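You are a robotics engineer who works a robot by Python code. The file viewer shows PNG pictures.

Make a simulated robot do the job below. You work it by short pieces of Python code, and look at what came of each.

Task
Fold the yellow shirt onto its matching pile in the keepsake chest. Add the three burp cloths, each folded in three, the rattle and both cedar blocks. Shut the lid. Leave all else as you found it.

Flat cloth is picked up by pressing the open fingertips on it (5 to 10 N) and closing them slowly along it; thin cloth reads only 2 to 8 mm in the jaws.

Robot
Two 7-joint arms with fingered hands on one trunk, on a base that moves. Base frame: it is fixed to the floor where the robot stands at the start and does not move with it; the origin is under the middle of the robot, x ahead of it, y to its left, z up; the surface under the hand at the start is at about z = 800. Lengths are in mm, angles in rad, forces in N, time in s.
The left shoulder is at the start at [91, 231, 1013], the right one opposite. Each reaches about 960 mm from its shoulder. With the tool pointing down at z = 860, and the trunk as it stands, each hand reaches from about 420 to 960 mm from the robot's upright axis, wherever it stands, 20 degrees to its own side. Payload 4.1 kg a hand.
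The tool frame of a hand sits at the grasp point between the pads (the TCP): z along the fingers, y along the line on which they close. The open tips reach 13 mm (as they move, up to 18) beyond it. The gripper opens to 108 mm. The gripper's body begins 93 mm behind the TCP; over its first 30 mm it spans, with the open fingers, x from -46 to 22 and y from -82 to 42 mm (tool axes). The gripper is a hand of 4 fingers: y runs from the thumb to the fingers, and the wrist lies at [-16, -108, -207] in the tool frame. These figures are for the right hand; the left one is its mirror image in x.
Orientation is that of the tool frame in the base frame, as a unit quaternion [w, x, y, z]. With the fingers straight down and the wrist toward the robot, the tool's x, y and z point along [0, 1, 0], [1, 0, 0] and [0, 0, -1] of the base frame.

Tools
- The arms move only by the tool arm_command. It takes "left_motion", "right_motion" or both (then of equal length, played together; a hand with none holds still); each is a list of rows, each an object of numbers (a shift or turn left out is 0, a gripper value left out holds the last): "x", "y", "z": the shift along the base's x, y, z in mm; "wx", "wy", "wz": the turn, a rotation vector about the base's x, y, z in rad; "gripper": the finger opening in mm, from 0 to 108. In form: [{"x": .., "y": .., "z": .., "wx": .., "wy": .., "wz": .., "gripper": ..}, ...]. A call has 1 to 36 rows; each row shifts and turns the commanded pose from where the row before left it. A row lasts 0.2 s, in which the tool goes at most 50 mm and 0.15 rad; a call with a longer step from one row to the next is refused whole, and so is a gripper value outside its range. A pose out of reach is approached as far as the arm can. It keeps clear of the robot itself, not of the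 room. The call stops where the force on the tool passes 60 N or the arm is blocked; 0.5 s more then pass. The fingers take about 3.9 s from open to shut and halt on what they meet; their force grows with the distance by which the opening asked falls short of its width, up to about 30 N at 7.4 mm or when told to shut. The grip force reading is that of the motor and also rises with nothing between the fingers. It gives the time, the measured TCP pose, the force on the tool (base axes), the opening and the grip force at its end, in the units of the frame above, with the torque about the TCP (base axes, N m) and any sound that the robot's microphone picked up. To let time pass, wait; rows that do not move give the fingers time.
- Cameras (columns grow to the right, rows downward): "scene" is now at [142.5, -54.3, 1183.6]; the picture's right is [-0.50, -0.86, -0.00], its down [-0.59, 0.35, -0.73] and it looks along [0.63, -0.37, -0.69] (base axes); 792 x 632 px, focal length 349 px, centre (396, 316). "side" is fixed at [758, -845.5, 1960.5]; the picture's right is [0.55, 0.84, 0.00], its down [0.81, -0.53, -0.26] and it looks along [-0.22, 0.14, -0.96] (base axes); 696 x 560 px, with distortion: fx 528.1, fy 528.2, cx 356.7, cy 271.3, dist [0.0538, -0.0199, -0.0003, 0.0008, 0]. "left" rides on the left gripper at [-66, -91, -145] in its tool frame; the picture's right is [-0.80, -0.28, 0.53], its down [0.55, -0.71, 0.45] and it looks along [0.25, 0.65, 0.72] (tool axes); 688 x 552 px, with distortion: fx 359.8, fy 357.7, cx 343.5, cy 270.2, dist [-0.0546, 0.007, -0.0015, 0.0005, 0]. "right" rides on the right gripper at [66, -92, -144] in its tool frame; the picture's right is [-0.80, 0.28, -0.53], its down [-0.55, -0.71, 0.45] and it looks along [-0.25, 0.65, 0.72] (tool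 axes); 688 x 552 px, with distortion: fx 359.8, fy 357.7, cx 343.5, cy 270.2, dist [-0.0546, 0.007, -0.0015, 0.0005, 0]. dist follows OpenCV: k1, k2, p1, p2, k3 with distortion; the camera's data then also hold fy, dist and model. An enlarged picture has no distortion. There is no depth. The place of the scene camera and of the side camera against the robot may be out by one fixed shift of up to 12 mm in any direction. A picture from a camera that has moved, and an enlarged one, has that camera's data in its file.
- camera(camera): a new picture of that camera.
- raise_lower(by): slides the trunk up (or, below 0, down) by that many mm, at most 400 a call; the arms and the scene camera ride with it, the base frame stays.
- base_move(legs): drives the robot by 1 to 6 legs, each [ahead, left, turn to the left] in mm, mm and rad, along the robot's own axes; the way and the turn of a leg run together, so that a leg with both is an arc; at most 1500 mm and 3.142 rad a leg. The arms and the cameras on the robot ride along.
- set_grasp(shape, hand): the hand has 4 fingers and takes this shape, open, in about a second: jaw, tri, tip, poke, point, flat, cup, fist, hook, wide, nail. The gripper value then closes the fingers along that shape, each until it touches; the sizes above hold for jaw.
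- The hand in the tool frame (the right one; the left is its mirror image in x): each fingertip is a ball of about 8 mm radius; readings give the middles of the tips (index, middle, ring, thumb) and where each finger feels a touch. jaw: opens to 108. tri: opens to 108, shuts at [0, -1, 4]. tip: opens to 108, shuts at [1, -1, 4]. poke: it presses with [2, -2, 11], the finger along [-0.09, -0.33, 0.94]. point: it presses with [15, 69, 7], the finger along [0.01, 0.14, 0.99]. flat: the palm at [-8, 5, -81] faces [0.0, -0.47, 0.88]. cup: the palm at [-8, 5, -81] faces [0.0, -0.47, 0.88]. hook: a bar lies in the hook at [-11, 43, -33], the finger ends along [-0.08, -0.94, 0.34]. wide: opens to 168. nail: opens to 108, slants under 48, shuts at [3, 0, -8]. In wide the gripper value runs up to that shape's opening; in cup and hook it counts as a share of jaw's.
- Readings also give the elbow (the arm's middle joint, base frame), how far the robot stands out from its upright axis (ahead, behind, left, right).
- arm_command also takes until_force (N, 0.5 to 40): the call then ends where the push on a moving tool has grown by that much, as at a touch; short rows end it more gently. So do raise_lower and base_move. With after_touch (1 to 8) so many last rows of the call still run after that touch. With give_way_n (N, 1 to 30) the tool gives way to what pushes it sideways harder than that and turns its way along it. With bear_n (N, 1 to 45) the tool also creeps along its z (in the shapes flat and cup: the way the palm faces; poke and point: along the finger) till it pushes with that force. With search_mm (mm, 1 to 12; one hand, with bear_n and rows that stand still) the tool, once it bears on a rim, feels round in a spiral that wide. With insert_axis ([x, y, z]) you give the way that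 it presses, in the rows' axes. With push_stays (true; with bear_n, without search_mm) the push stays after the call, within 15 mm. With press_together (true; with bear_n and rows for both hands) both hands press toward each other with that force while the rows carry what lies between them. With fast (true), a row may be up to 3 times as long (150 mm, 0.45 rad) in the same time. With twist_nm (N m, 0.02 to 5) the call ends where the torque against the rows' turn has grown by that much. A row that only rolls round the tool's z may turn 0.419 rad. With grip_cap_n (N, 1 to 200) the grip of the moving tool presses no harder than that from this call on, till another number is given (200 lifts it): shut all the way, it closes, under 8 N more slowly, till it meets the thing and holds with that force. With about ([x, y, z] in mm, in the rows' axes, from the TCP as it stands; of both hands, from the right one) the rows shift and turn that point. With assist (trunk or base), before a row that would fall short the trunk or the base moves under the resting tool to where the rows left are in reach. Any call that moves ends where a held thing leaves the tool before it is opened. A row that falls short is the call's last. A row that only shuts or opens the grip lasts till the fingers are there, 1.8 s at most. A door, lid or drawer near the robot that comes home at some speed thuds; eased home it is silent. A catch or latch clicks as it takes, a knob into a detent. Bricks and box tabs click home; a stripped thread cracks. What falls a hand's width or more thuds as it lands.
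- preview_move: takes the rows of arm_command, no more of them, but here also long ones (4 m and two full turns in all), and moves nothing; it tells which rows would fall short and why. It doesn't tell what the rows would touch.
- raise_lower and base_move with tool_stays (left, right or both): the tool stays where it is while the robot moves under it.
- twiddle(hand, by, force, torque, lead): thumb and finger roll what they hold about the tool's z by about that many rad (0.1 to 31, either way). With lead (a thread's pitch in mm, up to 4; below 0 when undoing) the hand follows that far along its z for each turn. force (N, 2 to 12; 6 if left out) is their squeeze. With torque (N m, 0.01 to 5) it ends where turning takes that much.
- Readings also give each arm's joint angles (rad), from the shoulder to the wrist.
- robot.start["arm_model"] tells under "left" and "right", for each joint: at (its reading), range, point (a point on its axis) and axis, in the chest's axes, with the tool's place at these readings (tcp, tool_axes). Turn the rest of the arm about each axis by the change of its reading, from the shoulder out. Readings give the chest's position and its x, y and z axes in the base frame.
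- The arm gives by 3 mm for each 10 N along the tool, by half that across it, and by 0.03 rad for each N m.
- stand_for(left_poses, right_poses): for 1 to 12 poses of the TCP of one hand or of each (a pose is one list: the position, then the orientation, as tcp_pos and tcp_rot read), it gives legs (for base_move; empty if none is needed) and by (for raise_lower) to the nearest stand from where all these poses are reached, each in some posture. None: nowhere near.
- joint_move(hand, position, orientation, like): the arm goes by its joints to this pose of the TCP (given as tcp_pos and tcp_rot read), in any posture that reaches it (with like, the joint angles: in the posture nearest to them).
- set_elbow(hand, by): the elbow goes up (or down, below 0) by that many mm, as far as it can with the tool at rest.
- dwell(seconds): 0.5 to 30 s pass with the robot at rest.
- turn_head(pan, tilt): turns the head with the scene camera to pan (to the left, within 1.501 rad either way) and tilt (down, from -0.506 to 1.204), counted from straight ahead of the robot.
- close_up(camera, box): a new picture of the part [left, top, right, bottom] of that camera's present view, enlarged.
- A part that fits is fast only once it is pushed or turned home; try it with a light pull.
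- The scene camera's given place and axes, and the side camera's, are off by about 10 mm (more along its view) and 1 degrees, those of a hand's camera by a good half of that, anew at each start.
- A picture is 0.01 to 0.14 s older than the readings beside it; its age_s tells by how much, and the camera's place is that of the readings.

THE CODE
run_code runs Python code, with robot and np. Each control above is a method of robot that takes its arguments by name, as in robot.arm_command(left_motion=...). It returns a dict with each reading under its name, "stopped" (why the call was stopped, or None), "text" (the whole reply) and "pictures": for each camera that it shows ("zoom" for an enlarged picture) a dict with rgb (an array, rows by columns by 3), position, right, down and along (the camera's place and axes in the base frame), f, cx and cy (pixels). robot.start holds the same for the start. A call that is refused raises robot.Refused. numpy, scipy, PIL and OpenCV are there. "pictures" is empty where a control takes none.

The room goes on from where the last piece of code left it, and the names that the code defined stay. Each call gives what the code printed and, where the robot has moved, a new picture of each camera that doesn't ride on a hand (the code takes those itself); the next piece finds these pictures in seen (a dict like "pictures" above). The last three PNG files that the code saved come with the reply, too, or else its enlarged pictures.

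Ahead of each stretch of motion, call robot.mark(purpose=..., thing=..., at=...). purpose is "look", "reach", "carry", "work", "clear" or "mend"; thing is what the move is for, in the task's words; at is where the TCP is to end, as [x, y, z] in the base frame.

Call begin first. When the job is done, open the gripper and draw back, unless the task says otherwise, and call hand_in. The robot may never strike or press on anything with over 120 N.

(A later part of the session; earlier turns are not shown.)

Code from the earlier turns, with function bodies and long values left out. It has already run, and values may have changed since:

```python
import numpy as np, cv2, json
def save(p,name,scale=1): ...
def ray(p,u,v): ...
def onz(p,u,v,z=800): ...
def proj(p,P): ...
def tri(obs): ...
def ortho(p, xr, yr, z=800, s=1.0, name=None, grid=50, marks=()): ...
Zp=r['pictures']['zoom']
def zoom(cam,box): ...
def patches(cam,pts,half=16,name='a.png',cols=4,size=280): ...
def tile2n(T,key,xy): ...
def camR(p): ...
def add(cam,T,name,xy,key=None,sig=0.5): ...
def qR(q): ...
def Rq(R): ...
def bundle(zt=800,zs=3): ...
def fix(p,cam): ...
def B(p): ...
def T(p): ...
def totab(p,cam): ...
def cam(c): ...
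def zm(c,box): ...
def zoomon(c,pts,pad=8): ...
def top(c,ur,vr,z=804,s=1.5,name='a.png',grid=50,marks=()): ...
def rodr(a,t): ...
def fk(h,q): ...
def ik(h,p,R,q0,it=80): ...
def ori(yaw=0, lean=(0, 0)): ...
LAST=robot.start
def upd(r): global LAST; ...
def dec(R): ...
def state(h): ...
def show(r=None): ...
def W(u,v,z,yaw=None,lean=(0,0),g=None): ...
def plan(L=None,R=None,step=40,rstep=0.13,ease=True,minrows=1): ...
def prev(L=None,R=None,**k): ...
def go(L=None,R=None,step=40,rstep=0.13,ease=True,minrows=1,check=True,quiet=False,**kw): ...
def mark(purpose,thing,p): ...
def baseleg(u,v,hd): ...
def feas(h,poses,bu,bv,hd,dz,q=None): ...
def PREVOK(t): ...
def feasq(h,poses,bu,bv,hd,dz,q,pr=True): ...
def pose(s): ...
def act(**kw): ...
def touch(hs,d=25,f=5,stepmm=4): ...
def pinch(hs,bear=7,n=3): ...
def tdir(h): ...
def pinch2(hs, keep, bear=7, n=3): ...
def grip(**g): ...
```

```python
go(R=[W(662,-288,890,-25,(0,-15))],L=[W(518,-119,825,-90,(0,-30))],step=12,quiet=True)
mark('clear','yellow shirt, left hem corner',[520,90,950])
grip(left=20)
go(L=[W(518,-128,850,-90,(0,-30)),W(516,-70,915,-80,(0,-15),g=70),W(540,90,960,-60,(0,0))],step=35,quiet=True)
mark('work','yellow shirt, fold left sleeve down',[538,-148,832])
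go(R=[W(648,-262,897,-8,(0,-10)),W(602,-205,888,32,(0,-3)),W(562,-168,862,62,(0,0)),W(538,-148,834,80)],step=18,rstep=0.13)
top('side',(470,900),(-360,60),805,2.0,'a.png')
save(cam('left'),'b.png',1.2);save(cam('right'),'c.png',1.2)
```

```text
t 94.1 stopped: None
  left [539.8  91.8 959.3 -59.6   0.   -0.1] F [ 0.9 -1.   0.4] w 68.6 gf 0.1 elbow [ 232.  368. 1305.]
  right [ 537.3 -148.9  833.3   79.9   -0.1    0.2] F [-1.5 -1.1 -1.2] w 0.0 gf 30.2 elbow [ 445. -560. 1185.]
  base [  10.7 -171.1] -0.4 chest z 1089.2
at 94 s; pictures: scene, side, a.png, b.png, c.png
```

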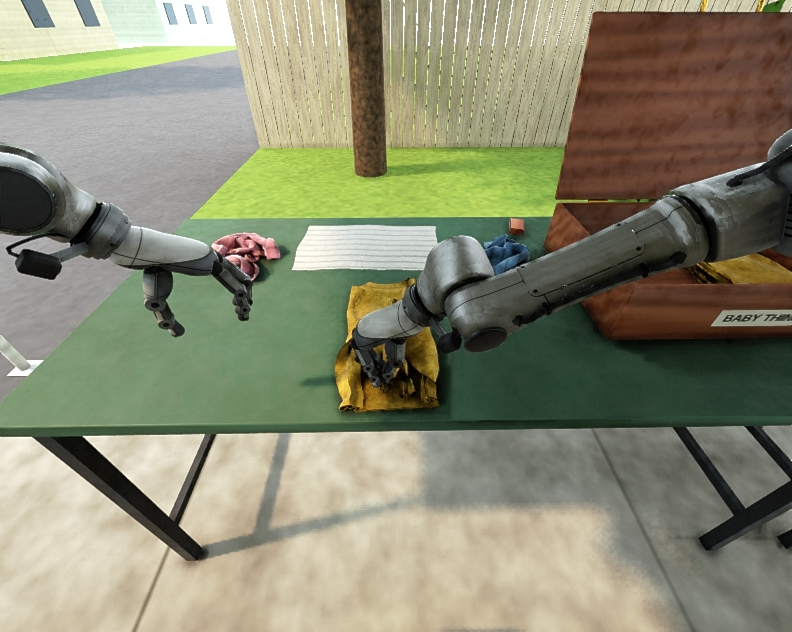

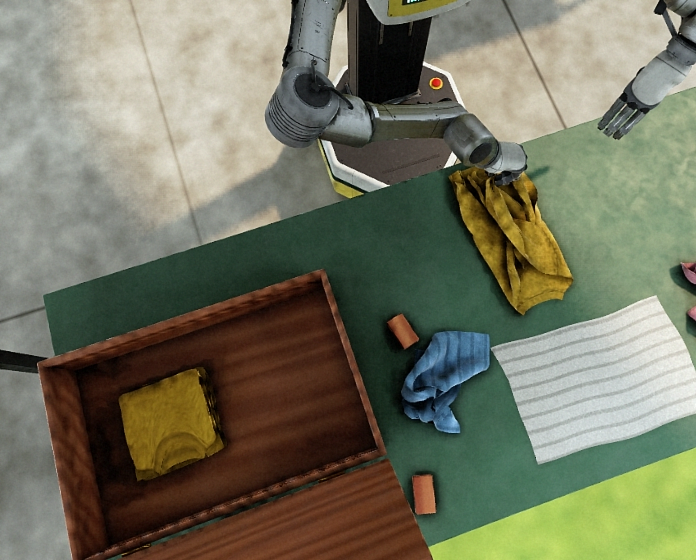

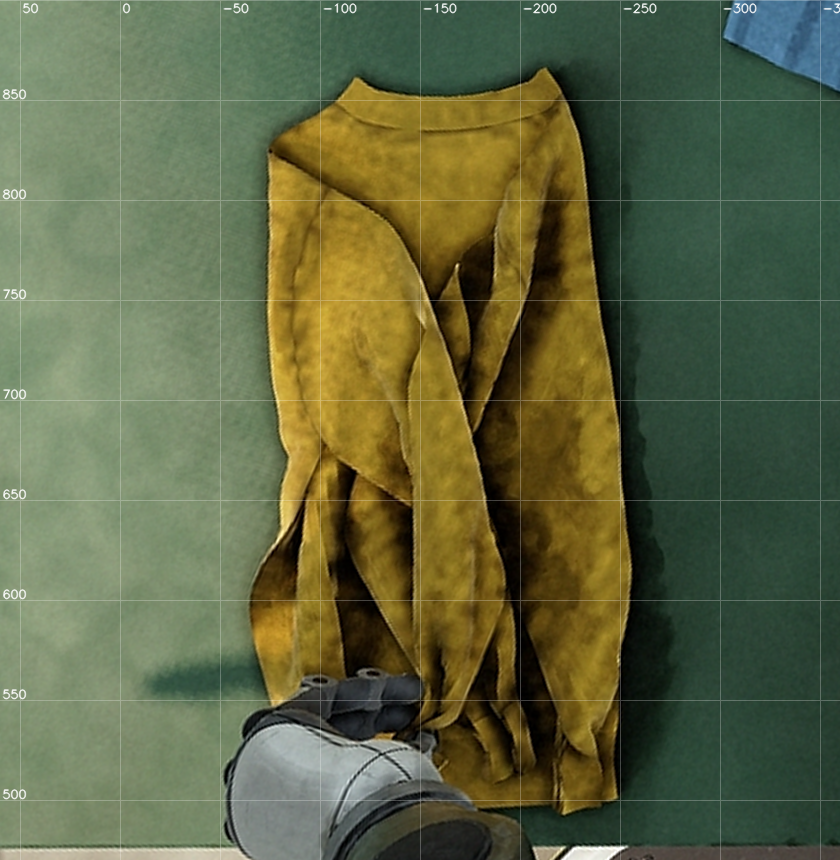

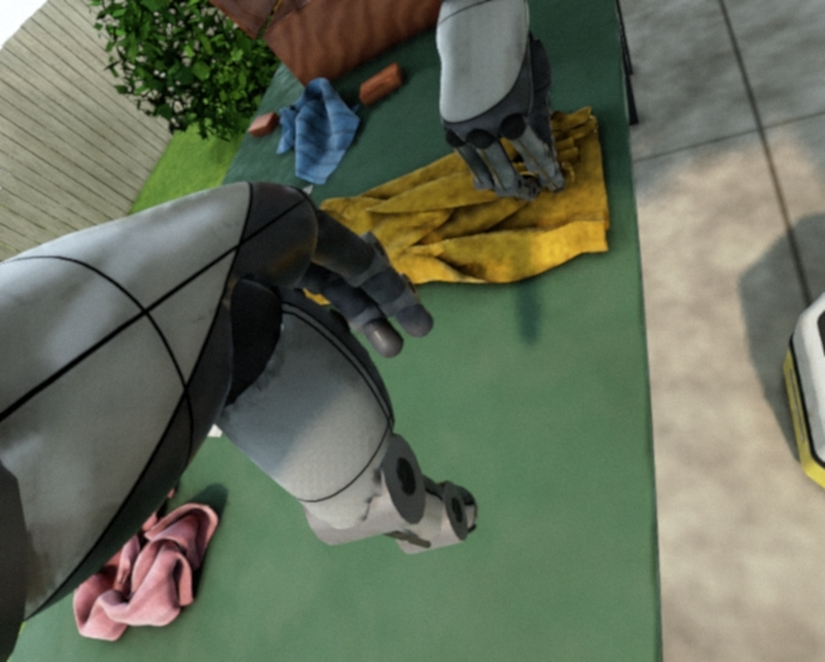

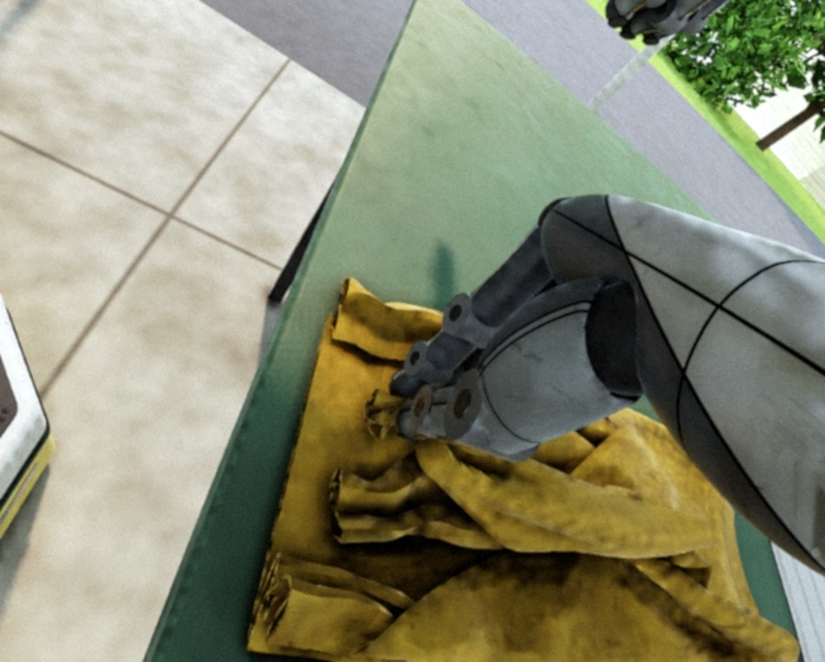

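```python
mark('clear','yellow shirt, left cuff',[560,-165,900])
go(R=[W(536,-148,828,80)],quiet=True)
grip(right=30)
mark('reach','yellow shirt, shoulders',[826,-211,818])
go(R=[W(545,-152,875,76,g=44),W(680,-225,915,45,(0,-3)),W(815,-216,880,20,(0,-5))],L=[W(560,75,955,-56,g=44),W(690,0,930,-38,(0,3)),W(812,-90,880,-20,(0,5))],step=40)
top('side',(470,900),(-360,60),805,2.0,'a.png')
save(cam('left'),'b.png',1.2);save(cam('right'),'c.png',1.2)
BL=[W(790,-97,862,-20,(-8,5)),W(735,-97,915,-20,(-16,5)),W(670,-98,938,-20,(-24,5)),W(600,-100,915,-20,(-32,5)),W(552,-102,878,-20,(-38,5)),W(528,-103,856,-20,(-42,5))]
BR=[W(794,-211,862,20,(-8,-5)),W(738,-212,915,20,(-16,-5)),W(672,-214,938,20,(-24,-5)),W(602,-217,915,20,(-32,-5)),W(553,-219,878,20,(-38,-5)),W(528,-221,856,20,(-42,-5))]
r=prev(L=BL,R=BR,step=25)
```

```text
t 99.4 stopped: None
  left [812.8 -91.4 880.6 -20.   -0.3   4.7] F [-1.  -2.2  0. ] w 42.6 gf 0.0 elbow [ 456.  166. 1221.]
  right [ 816.2 -215.1  879.4   19.9    0.3   -5.1] F [-1.4  0.6  0.9] w 42.7 gf 0.2 elbow [ 467. -508. 1169.]
  base [  10.7 -171.1] -0.4 chest z 1088.9
rows 15
every row is in reach
left fingertips at the last pose, as now bent (base frame): [[499.0, -257.0, 870.0], [509.0, -241.0, 875.0], [515.0, -226.0, 880.0], [469.0, -219.0, 835.0]]
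right fingertips at the last pose, as now bent (base frame): [[478.0, -336.0, 872.0], [479.0, -355.0, 875.0], [477.0, -371.0, 881.0], [434.0, -355.0, 835.0]]
at 99 s; pictures: scene, side, a.png, b.png, c.png
```

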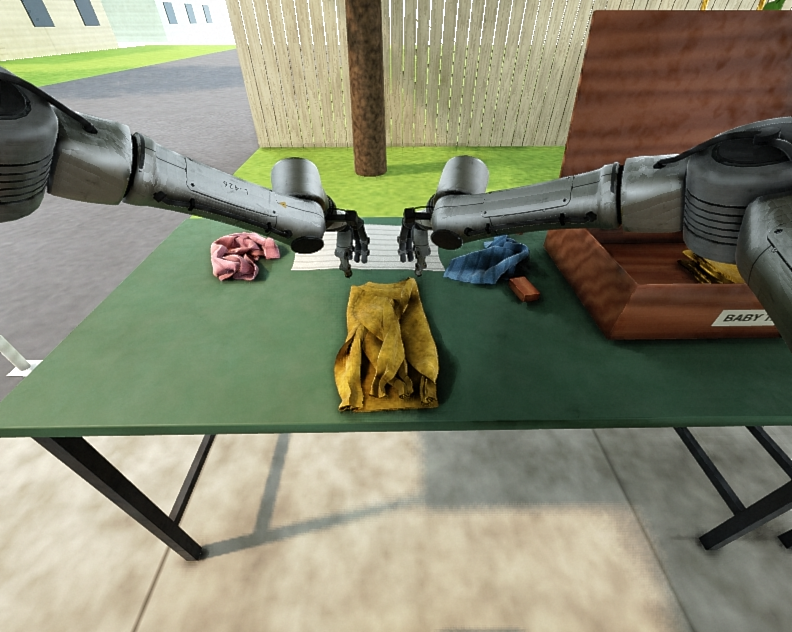

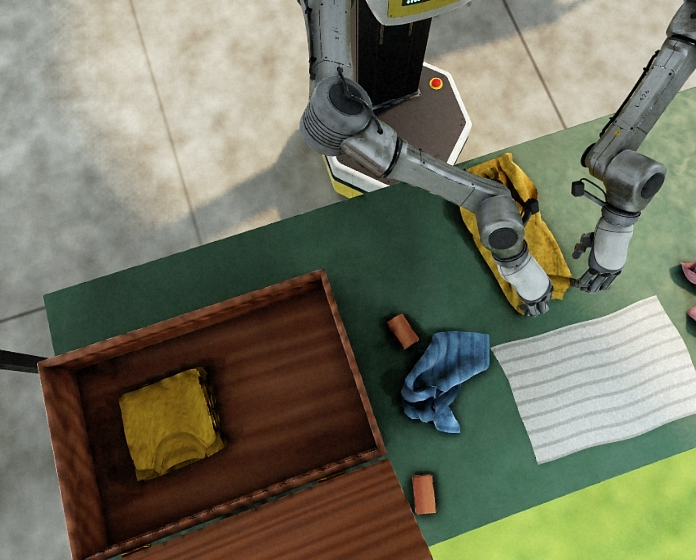

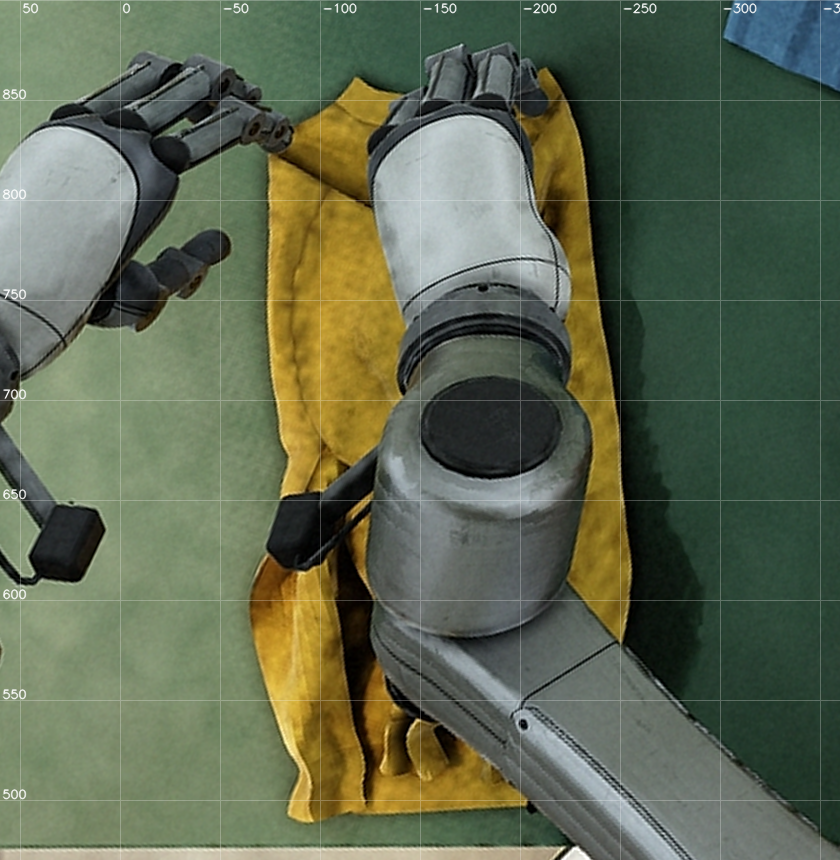

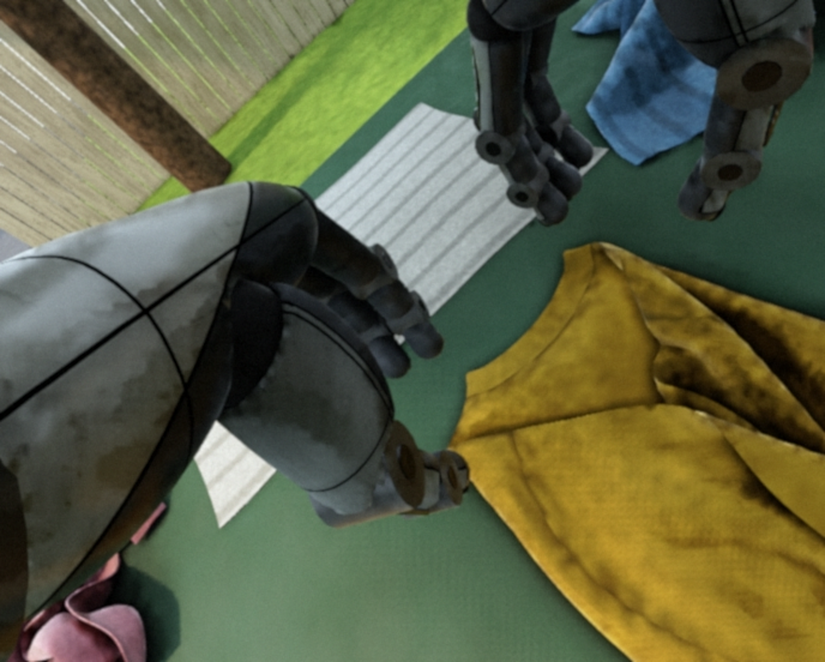

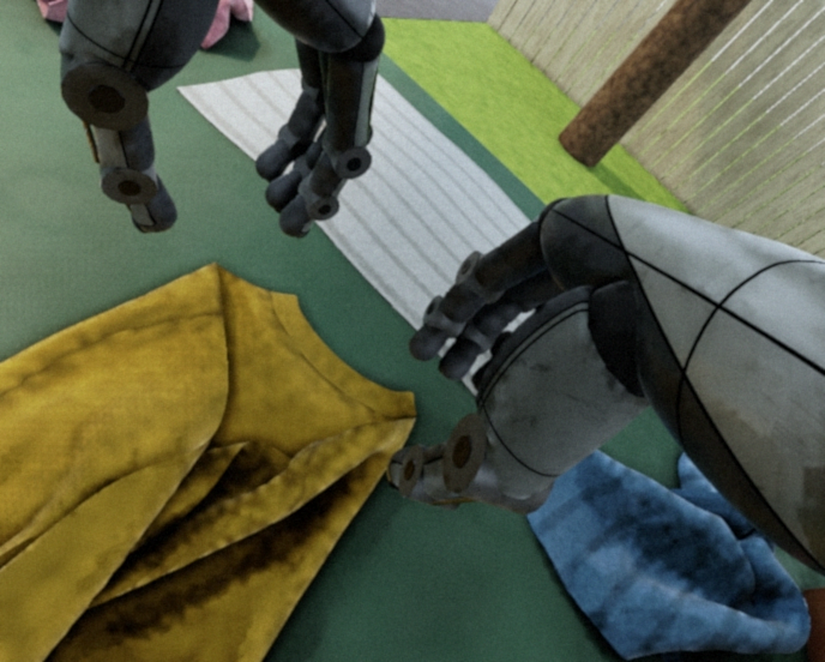

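```python
go(L=[W(818,-96,830,-18,(0,3))],R=[W(829,-215,830,15,(0,-3))],step=25,quiet=True)
touch(['left','right'],24)
pinch2(['left','right'],{'left':-0.7,'right':-0.7},bear=8,n=2)
save(zm('left',[208,230,458,430]),'a.png');save(zm('right',[230,230,480,430]),'b.png')
```

```text
t 102.9 stopped: stopped in row 6 (left hand): the force on the tool changed by as much as was asked; the commanded pose now lies on the row's line, as far along as the tool got
  left [817.8 -96.6 817.7 -18.3   0.2   3.5] F [ 0.7 -0.7  2.8] w 43.8 gf 0.0 elbow [ 470.  151. 1177.]
  right [ 828.1 -215.7  816.4   14.9    0.2   -2.9] F [-2.1  0.1  2.5] w 43.0 gf 0.0 elbow [ 477. -486. 1128.]
  base [  10.7 -171.1] -0.4 chest z 1089.7
t 105.7 stopped: None
  left [802.3 -92.5 817.2 -18.3   0.1   3.4] F [ 0.2 -0.6  7.1] w 0.0 gf 29.8 elbow [ 466.  167. 1176.]
  right [ 813.2 -218.8  816.1   15.    -0.    -3. ] F [-0.3  1.2  9.3] w 0.0 gf 29.3 elbow [ 473. -499. 1129.]
  base [  10.7 -171.1] -0.4 chest z 1089.7
left [[-9.0, 2.6, 4.5], [7.9, 4.6, 4.8], [26.3, 1.1, -0.5], [-0.9, -10.0, 3.0]] None
right [[7.8, 1.6, 3.9], [-7.7, 4.8, 5.1], [-27.3, 1.6, 0.2], [-0.4, -11.5, 3.7]] None
at 106 s; pictures: scene, side, a.png, b.png
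```

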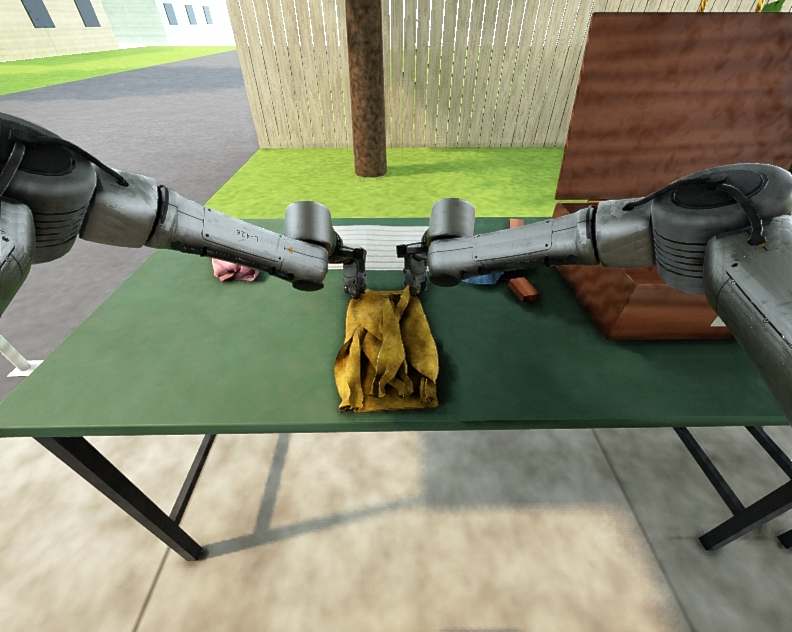

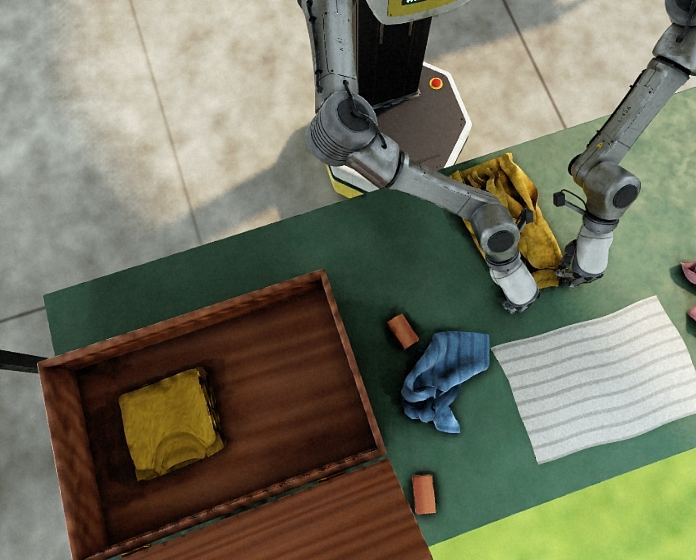

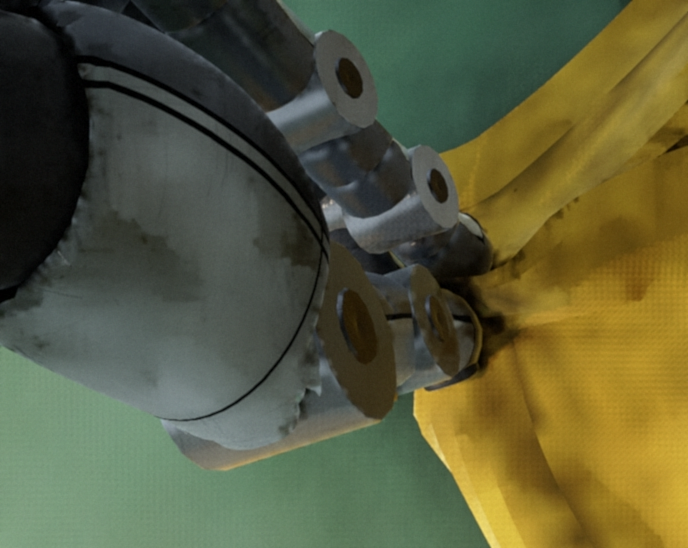

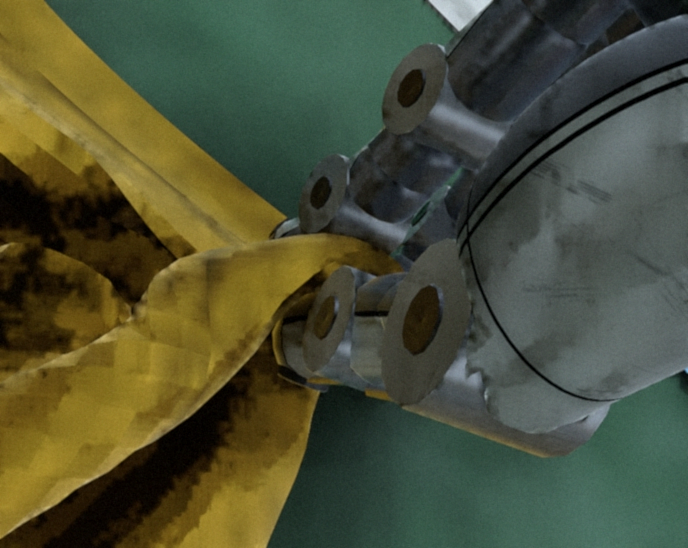

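```python
mark('work','yellow shirt, fold in half',[528,-222,856])
go(L=[W(785,-93,858,-19,(-8,4)),W(738,-94,908,-20,(-16,5)),W(675,-96,932,-20,(-24,5))],R=[W(794,-219,858,17,(-8,-4)),W(744,-220,910,19,(-16,-5)),W(678,-221,936,20,(-24,-5))],step=22)
print(LAST['left_fingertips'],LAST['right_fingertips'])
top('side',(470,900),(-360,60),805,2.0,'a.png')
save(cam('left'),'b.png',1.2);save(cam('right'),'c.png',1.2)
```

```text
t 109.0 stopped: None
  left [675.4 -95.3 929.2 -19.8 -24.    5. ] F [ 0.1 -2.7 -0.9] w 0.0 gf 30.3 elbow [ 410.  282. 1179.]
  right [ 678.3 -221.2  932.1   19.8  -24.2   -5.1] F [ 0.   1.  -0.8] w 0.0 gf 30.0 elbow [ 423. -613. 1145.]
  base [  10.7 -171.1] -0.4 chest z 1092.2
[[-10.6, 3.1, 5.8], [7.1, 4.8, 5.4], [26.3, 1.1, -0.5], [-0.9, -10.0, 3.0]] [[9.4, 2.3, 4.2], [-10.6, 4.3, 5.9], [-27.0, 0.8, -0.6], [0.7, -10.0, 3.0]]
at 109 s; pictures: scene, side, a.png, b.png, c.png
```

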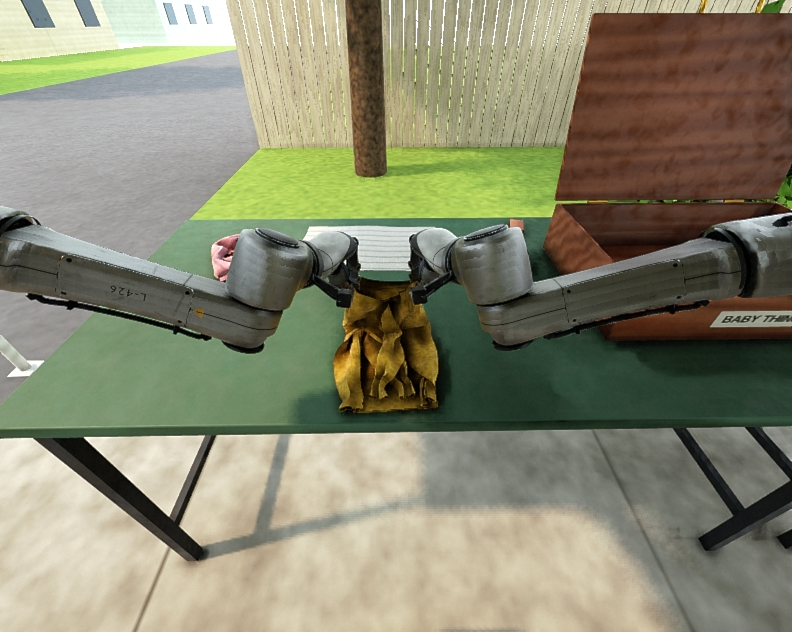

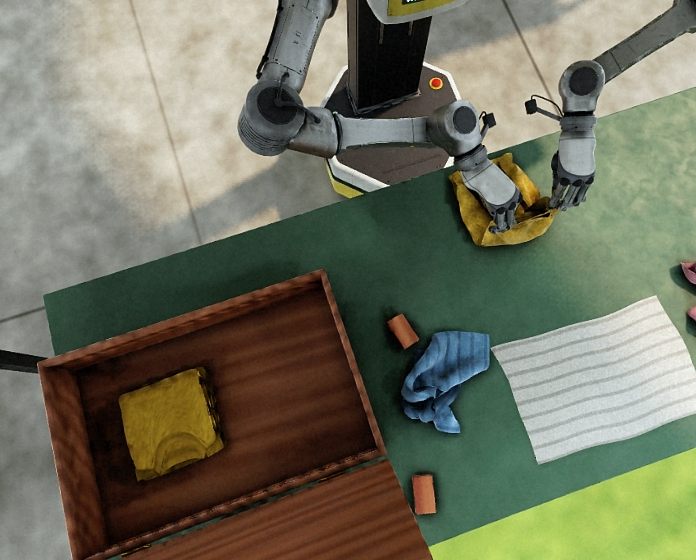

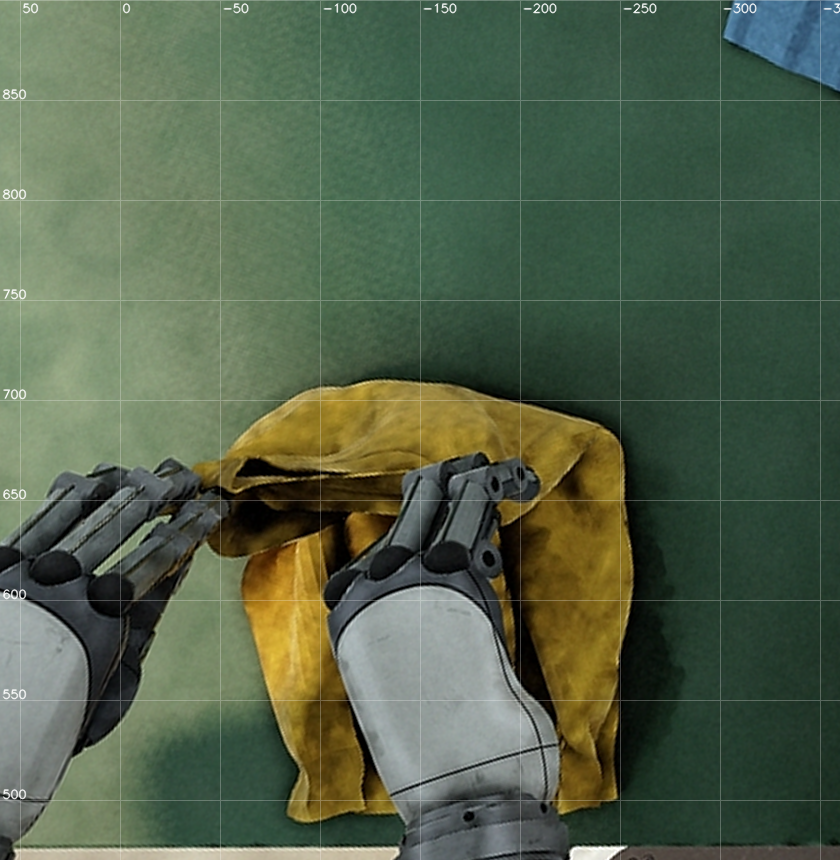

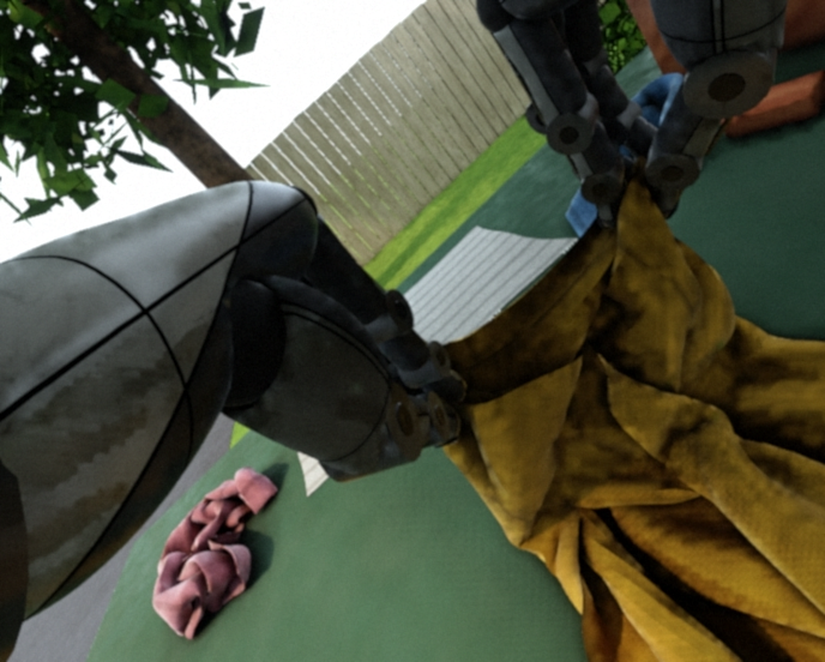

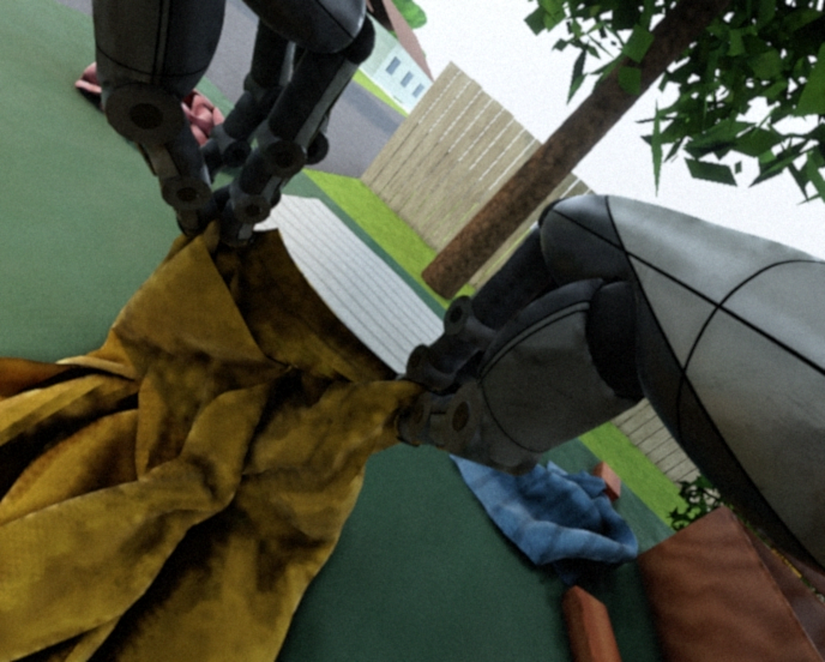

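```python
go(L=[W(610,-98,914,-20,(-32,5)),W(560,-100,880,-20,(-39,5)),W(530,-101,856,-20,(-44,5))],R=[W(612,-224,916,20,(-32,-5)),W(561,-226,881,20,(-39,-5)),W(530,-227,856,20,(-44,-5))],step=20)
top('side',(440,800),(-330,20),820,2.4,'a.png')
save(cam('left'),'b.png',1.2);save(cam('right'),'c.png',1.2)
```

```text
t 111.6 stopped: None
  left [ 529.3 -101.8  855.8  -20.   -44.     4.7] F [ 0.6 -0.2  0.1] w 0.0 gf 29.9 elbow [ 425.  260. 1042.]
  right [ 529.9 -227.2  855.8   20.2  -43.7   -5. ] F [0.8 3.  1. ] w 0.0 gf 29.7 elbow [ 418. -603. 1011.]
  base [  10.7 -171.1] -0.4 chest z 1089.7
at 112 s; pictures: scene, side, a.png, b.png, c.png
```

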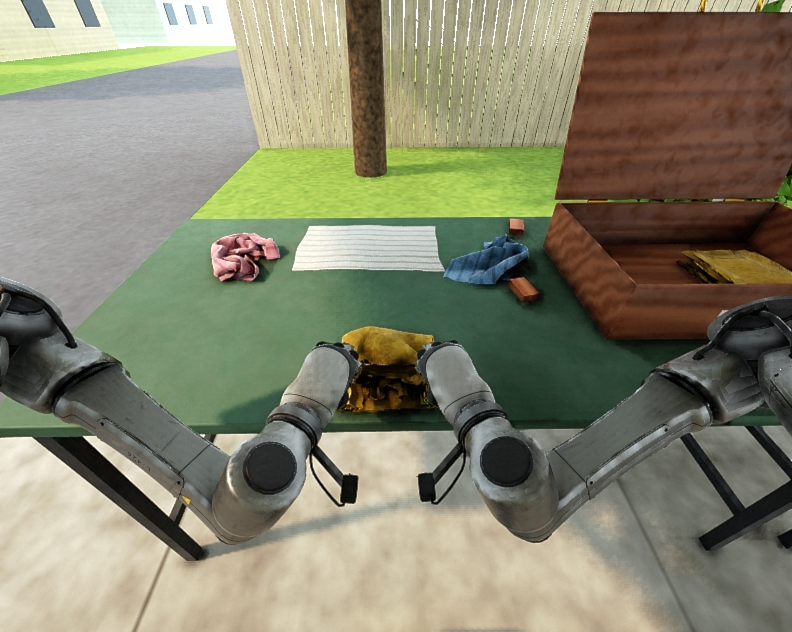

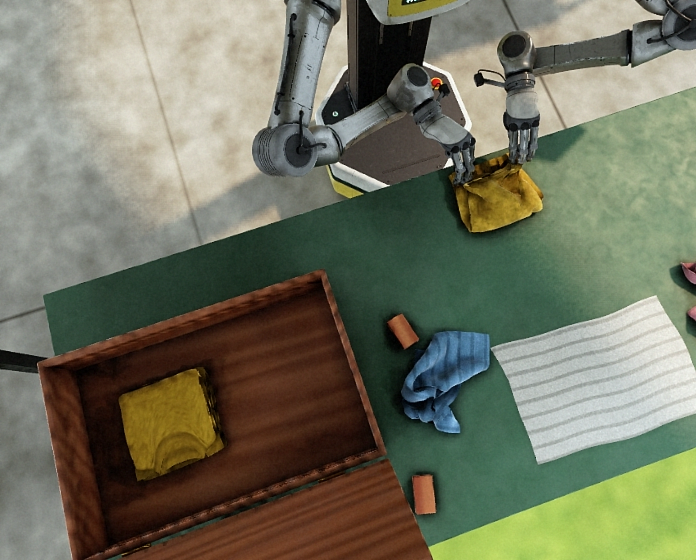

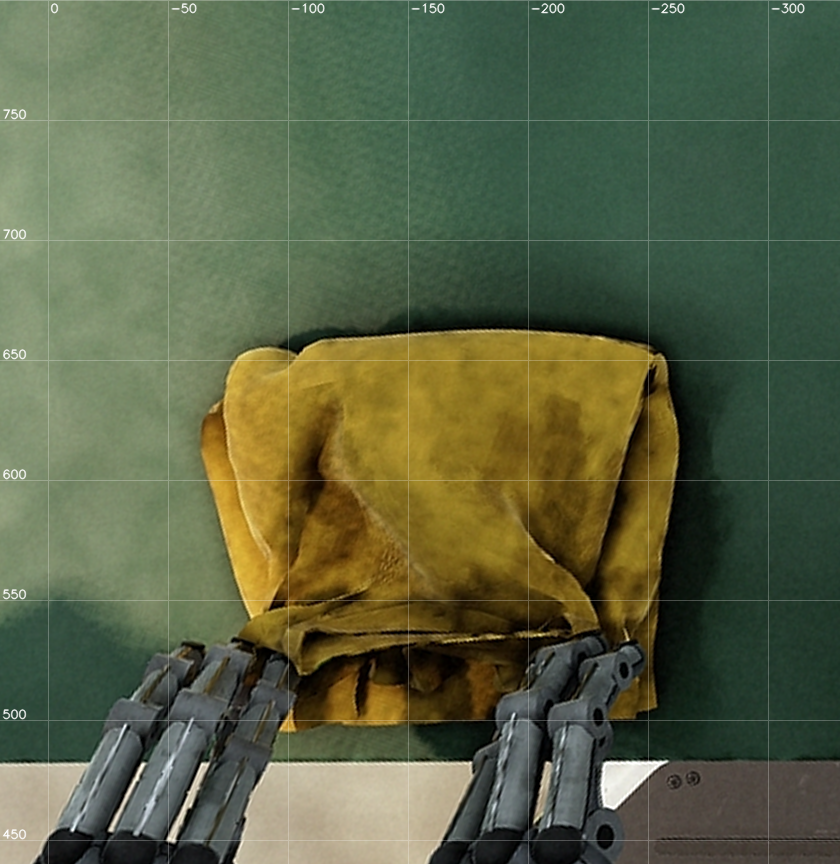

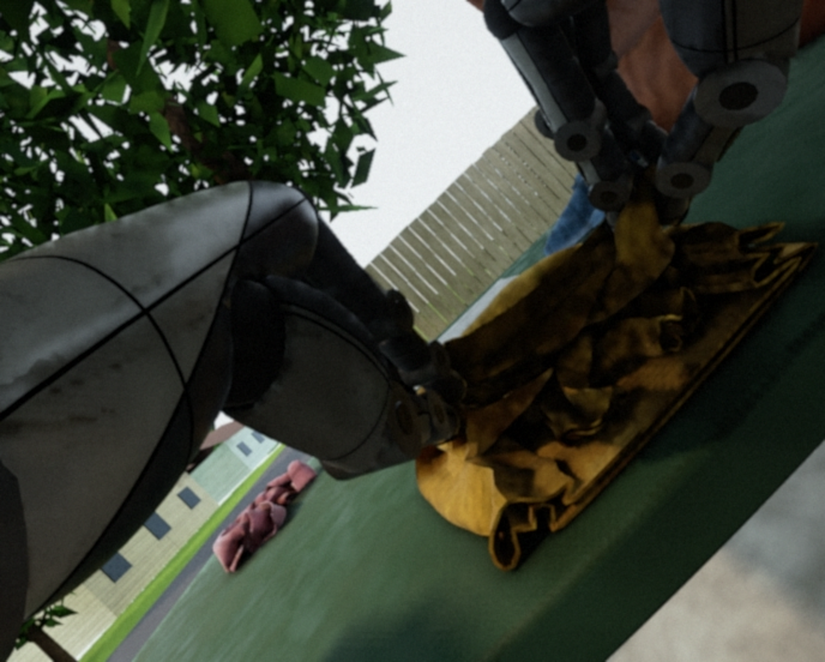

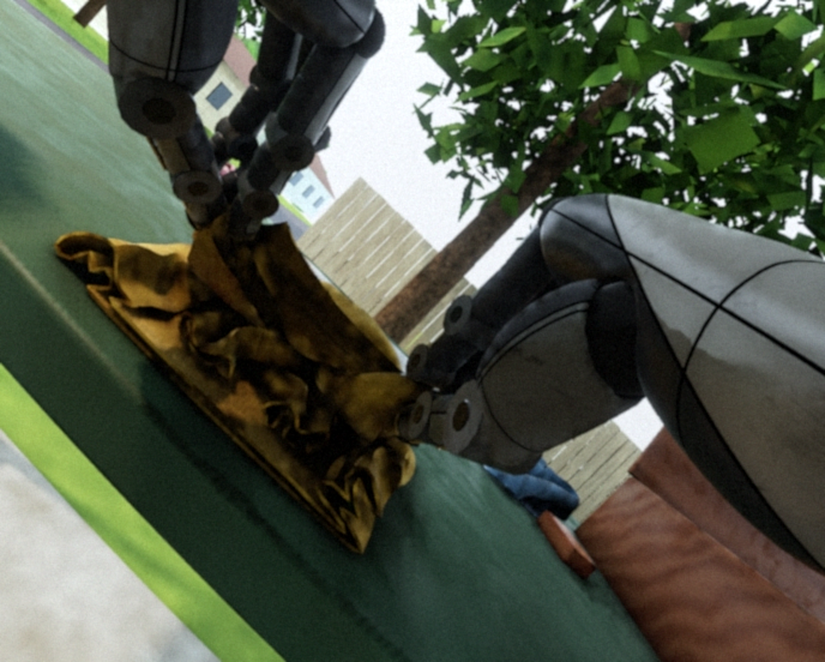

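```python
go(L=[W(516,-100,849,-20,(-60,5))],R=[W(516,-229,849,20,(-60,-5))],step=10,rstep=0.08)
mark('clear','yellow shirt, shoulders',[470,-232,900])
grip(left=20,right=20)
go(L=[W(478,-96,849,-20,(-60,5)),W(470,-80,900,-25,(-45,5))],R=[W(478,-233,849,20,(-60,-5)),W(470,-249,900,25,(-45,-5))],step=20)
top('side',(440,800),(-330,20),820,2.4,'a.png')
save(cam('left'),'b.png',1.2);save(zoomon('scene',[[480,-280,800],[680,-50,850],[480,-50,800],[680,-280,850]],10),'c.png',1.2)
```

```text
t 113.2 stopped: None
  left [ 516.6 -100.2  849.2  -20.2  -60.     5.2] F [-0.6 -1.   0.8] w 0.0 gf 30.4 elbow [406. 257. 971.]
  right [ 515.6 -229.   849.7   20.   -60.2   -4.8] F [-1.6  3.4 -0.6] w 0.0 gf 30.3 elbow [ 395. -597.  944.]
  base [  10.7 -171.1] -0.4 chest z 1089.2
Traceback (most recent call last):
  File "code33", line 5, in <module>
    go(L=[W(478,-96,849,-20,(-60,5)),W(470,-80,900,-25,(-45,5))],R=[W(478,-233,849,20,(-60,-5)),W(470,-249,900,25,(-45,-5))],step=20)
    ~~^^^^^^^^^^^^^^^^^^^^^^^^^^^^^^^^^^^^^^^^^^^^^^^^^^^^^^^^^^^^^^^^^^^^^^^^^^^^^^^^^^^^^^^^^^^^^^^^^^^^^^^^^^^^^^^^^^^^^^^^^^^^^^^
  File "code9", line 77, in go
    if not PREVOK(t): raise RuntimeError('preview: '+t)
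                      ^^^^^^^^^^^^^^^^^^^^^^^^^^^^^^^^^
RuntimeError: preview: left hand would fall short: row 5, 6 (row 5: joint 4 at its end (1 is at the shoulder); short by 10.0 mm and 0.052 rad; the last pose is in reach with the trunk moved by 50.0 mm; with assist the robot looks for a place from which the rows are in reach)
right hand would fall short: row 5, 6 (row 5: joint 4 at its end (1 is at the shoulder); short by 7.0 mm and 0.035 rad; the last pose is in reach with the trunk moved by 50.0 mm; with assist the robot looks for a place from which the rows are in reach)
left fingertips at the last pose, as now bent (base frame): [[441.0, -214.0, 906.0], [452.0, -198.0, 911.0], [459.0, -184.0, 917.0], [428.0, -186.0, 885.0]]
right fingertips at the last pose, as now bent (base frame): [[402.0, -350.0, 905.0], [405.0, -367.0, 911.0], [405.0, -383.0, 916.0], [389.0, -359.0, 898.0]]
at 115 s; pictures: scene, side
```

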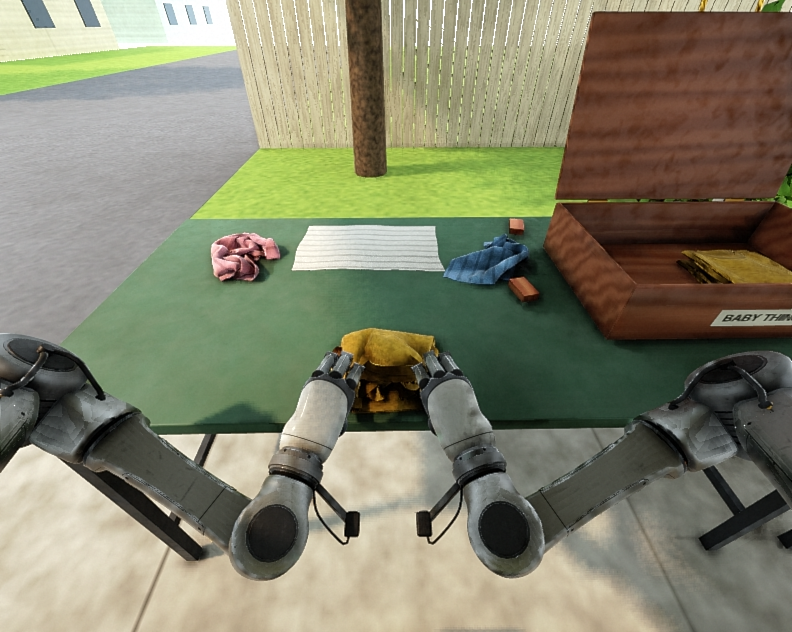

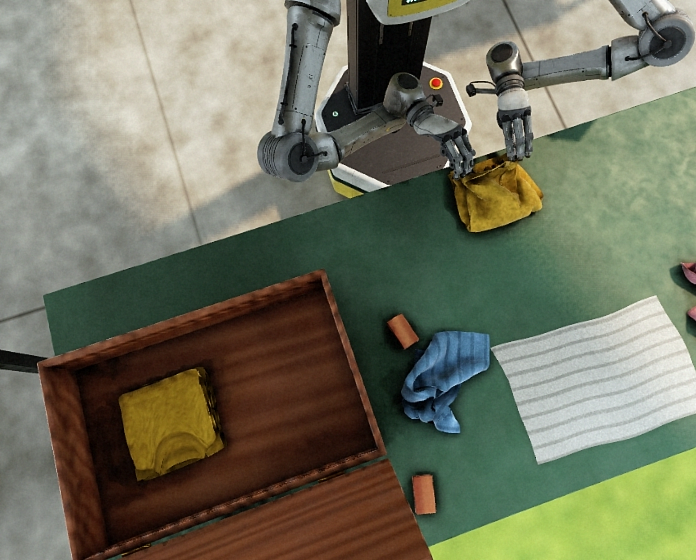

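```python
mark('clear','yellow shirt, shoulders',[530,-290,935])
go(L=[W(488,-94,850,-20,(-60,5)),W(495,-72,885,-25,(-50,5)),W(530,-40,935,-32,(-32,3))],R=[W(488,-235,850,20,(-60,-5)),W(495,-257,885,25,(-50,-5)),W(530,-290,935,36,(-32,-3))],step=22)
top('side',(440,800),(-330,20),820,2.4,'a.png')
save(cam('left'),'b.png',1.2);save(zoomon('scene',[[480,-280,800],[680,-50,850],[480,-50,800],[680,-280,850]],10),'c.png',1.2)
```

```text
Traceback (most recent call last):
  File "code34", line 3, in <module>
    go(L=[W(488,-94,850,-20,(-60,5)),W(495,-72,885,-25,(-50,5)),W(530,-40,935,-32,(-32,3))],R=[W(488,-235,850,20,(-60,-5)),W(495,-257,885,25,(-50,-5)),W(530,-290,935,36,(-32,-3))],step=22)
    ~~^^^^^^^^^^^^^^^^^^^^^^^^^^^^^^^^^^^^^^^^^^^^^^^^^^^^^^^^^^^^^^^^^^^^^^^^^^^^^^^^^^^^^^^^^^^^^^^^^^^^^^^^^^^^^^^^^^^^^^^^^^^^^^^^^^^^^^^^^^^^^^^^^^^^^^^^^^^^^^^^^^^^^^^^^^^^^^^^^^^^^^
  File "code9", line 77, in go
    if not PREVOK(t): raise RuntimeError('preview: '+t)
                      ^^^^^^^^^^^^^^^^^^^^^^^^^^^^^^^^^
RuntimeError: preview: left hand would fall short: row 5, 6, 7, 8 (row 5: joint 4 at its end (1 is at the shoulder); short by 17.0 mm and 0.087 rad; another posture of the arm reaches the last pose; with assist the robot looks for a place from which the rows are in reach)
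right hand would fall short: row 5, 6, 7, 8 (row 5: joint 4 at its end (1 is at the shoulder); short by 13.0 mm and 0.07 rad; another posture of the arm reaches the last pose; with assist the robot looks for a place from which the rows are in reach)
left fingertips at the last pose, as now bent (base frame): [[509.0, -192.0, 937.0], [521.0, -178.0, 942.0], [531.0, -166.0, 949.0], [495.0, -160.0, 923.0]]
right fingertips at the last pose, as now bent (base frame): [[449.0, -403.0, 937.0], [457.0, -419.0, 942.0], [459.0, -434.0, 949.0], [436.0, -414.0, 933.0]]
at 115 s; pictures: scene, side
```

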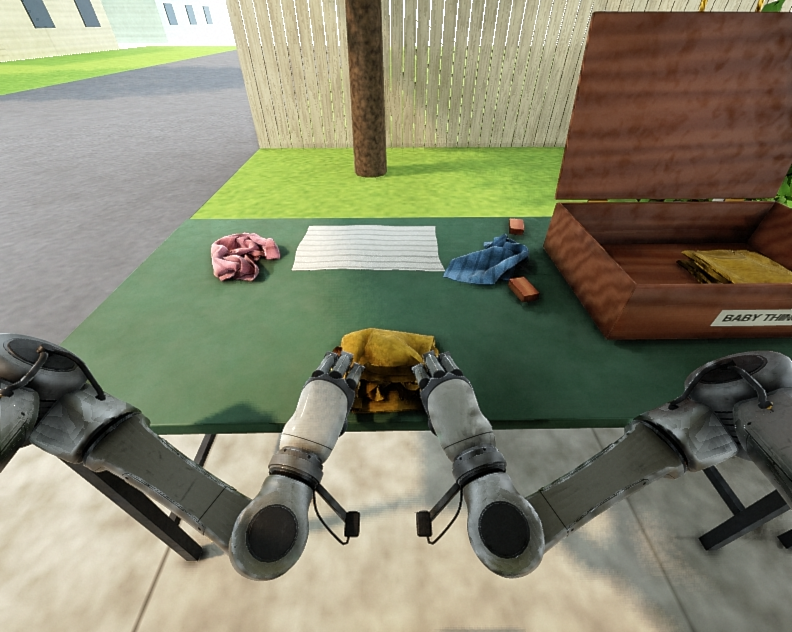

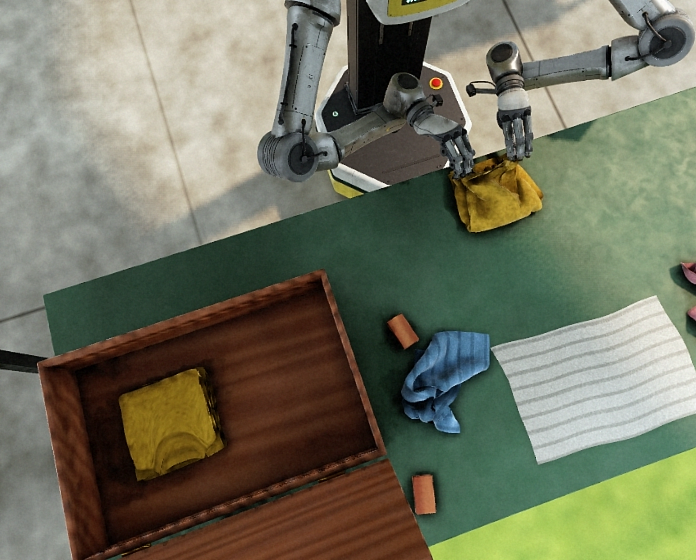

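```python
sc=cam('scene');sd=cam('side')
def onv(p,uu,vv,v):
    o,d=ray(p,uu,vv);return o+d*(v-o[1])/d[1]
print('lid',onv(sc,593,12,-603).round(),onv(sc,555,197,-603).round())
for z in [250,300,350]: print('col',z,[onz(sd,*a,z).round() for a in [(352,113),(418,92),(347,70),(428,10)]])
print('legR',onz(sc,708,548,0).round(),onz(sc,200,558,0).round())
# pile corners: side zoom + right start camera
zp=totab(Zp,'side')
for uv in [(152,228),(572,82),(668,455),(252,615),(378,641),(607,557),(253,676),(718,498),(735,488),(608,72)]:
    print(uv,onz(zp,uv[0]/1.3,uv[1]/1.3,862).round())
save(zm('scene',[660,215,792,320]),'a.png');Zs=zm('scene',[660,215,792,320])
def pair(c,phi,z,half=63,sk=15,lean=(0,0)):
    e=np.array([-np.sin(np.radians(phi)),np.cos(np.radians(phi))])*half
    return W(c[0]+e[0],c[1]+e[1],z,phi+sk,lean),W(c[0]-e[0],c[1]-e[1],z,phi+180-sk,lean)
pk=[pair((638,-167),0,815),pair((600,-167),0,1000)]
pc=[pair((900,-995),-180,1110,lean=(-10,0)),pair((900,-995),-180,1030,lean=(-12,0)),pair((775,-995),-180,895,lean=(-15,0))]
qL=np.array([1.4,0.6,-1.3,1.8,1.1,-1.0,0.8]);qRr=np.array([1.2,0.8,-1.1,1.8,1.6,-0.9,-0.7])
for dz in [150,250]:
  for b in [(130,-330,25),(160,-400,35),(200,-450,45),(200,-520,45)]:
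    print('pick',dz,b,feasq('left',[p[0] for p in pk],*b,dz,qL,False),feasq('right',[p[1] for p in pk],*b,dz,qRr,False))
  for b in [(220,-700,-40),(220,-800,-40),(220,-750,-55),(260,-780,-45),(260,-700,-55)]:
    print('place',dz,b,feasq('left',[p[0] for p in pc],*b,dz,qRr,False),feasq('right',[p[1] for p in pc],*b,dz,qL,False))
print(LAST['left_joint angles'],LAST['right_joint angles'])
```

```text
lid [1129. -603. 1304.] [1053. -603.  938.]
col 250 [array([ -56., -309.,  250.]), array([-59., -53., 250.]), array([-231., -271.,  250.]), array([-376.,  104.,  250.])]
col 300 [array([ -27., -319.,  300.]), array([-30., -69., 300.]), array([-197., -281.,  300.]), array([-338.,   83.,  300.])]
col 350 [array([   2., -328.,  350.]), array([ -1., -86., 350.]), array([-162., -291.,  350.]), array([-300.,   61.,  350.])]
legR [  523. -1179.     0.] [519. 436.   0.]
(152, 228) [  762. -1074.   862.]
(572, 82) [ 760. -912.  862.]
(668, 455) [ 903. -912.  862.]
(252, 615) [  908. -1069.   862.]
(378, 641) [  932. -1028.   862.]
(607, 557) [ 930. -942.  862.]
(253, 676) [  929. -1073.   862.]
(718, 498) [ 923. -898.  862.]
(735, 488) [ 922. -892.  862.]
(608, 72) [ 761. -898.  862.]
pick 150 (130, -330, 25) [0.4, 0.14] [0.64, 0.49]
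pick 150 (160, -400, 35) [0.44, 0.19] [0.54, 0.4]
pick 150 (200, -450, 45) [0.48, 0.23] [0.4, 0.27]
pick 150 (200, -520, 45) [0.55, 0.31] [0.58, 0.45]
place 150 (220, -700, -40) ['X', 0.26, 0.64] [0.65, 0.63, 0.59]
place 150 (220, -800, -40) [0.22, 0.36, 0.67] [0.5, 0.47, 0.56]
place 150 (220, -750, -55) [0.26, 0.4, 0.57] [0.25, 0.24, 0.4]
place 150 (260, -780, -45) [0.3, 0.43, 0.53] [0.52, 0.49, 0.54]
place 150 (260, -700, -55) [0.3, 0.43, 0.61] [0.43, 0.4, 0.54]
pick 250 (130, -330, 25) [0.59, 0.18] [0.69, 0.47]
pick 250 (160, -400, 35) [0.63, 0.22] [0.67, 0.38]
pick 250 (200, -450, 45) [0.66, 0.27] [0.53, 0.26]
pick 250 (200, -520, 45) [0.72, 0.34] [0.71, 0.44]
place 250 (220, -700, -40) [0.25, 0.38, 0.71] [0.6, 0.56, 0.65]
place 250 (220, -800, -40) [0.36, 0.47, 0.72] [0.45, 0.4, 0.47]
place 250 (220, -750, -55) [0.4, 0.51, 0.62] [0.21, 0.16, 0.32]
place 250 (260, -780, -45) [0.43, 0.54, 0.59] [0.46, 0.41, 0.48]
place 250 (260, -700, -55) [0.43, 0.54, 0.66] [0.38, 0.33, 0.47]
[1.075, 0.768, -2.012, 2.262, -0.922, -1.791, 1.77] [1.0, 0.737, -1.909, 2.246, -0.935, -1.744, 1.681]
at 115 s; pictures: a.png
```

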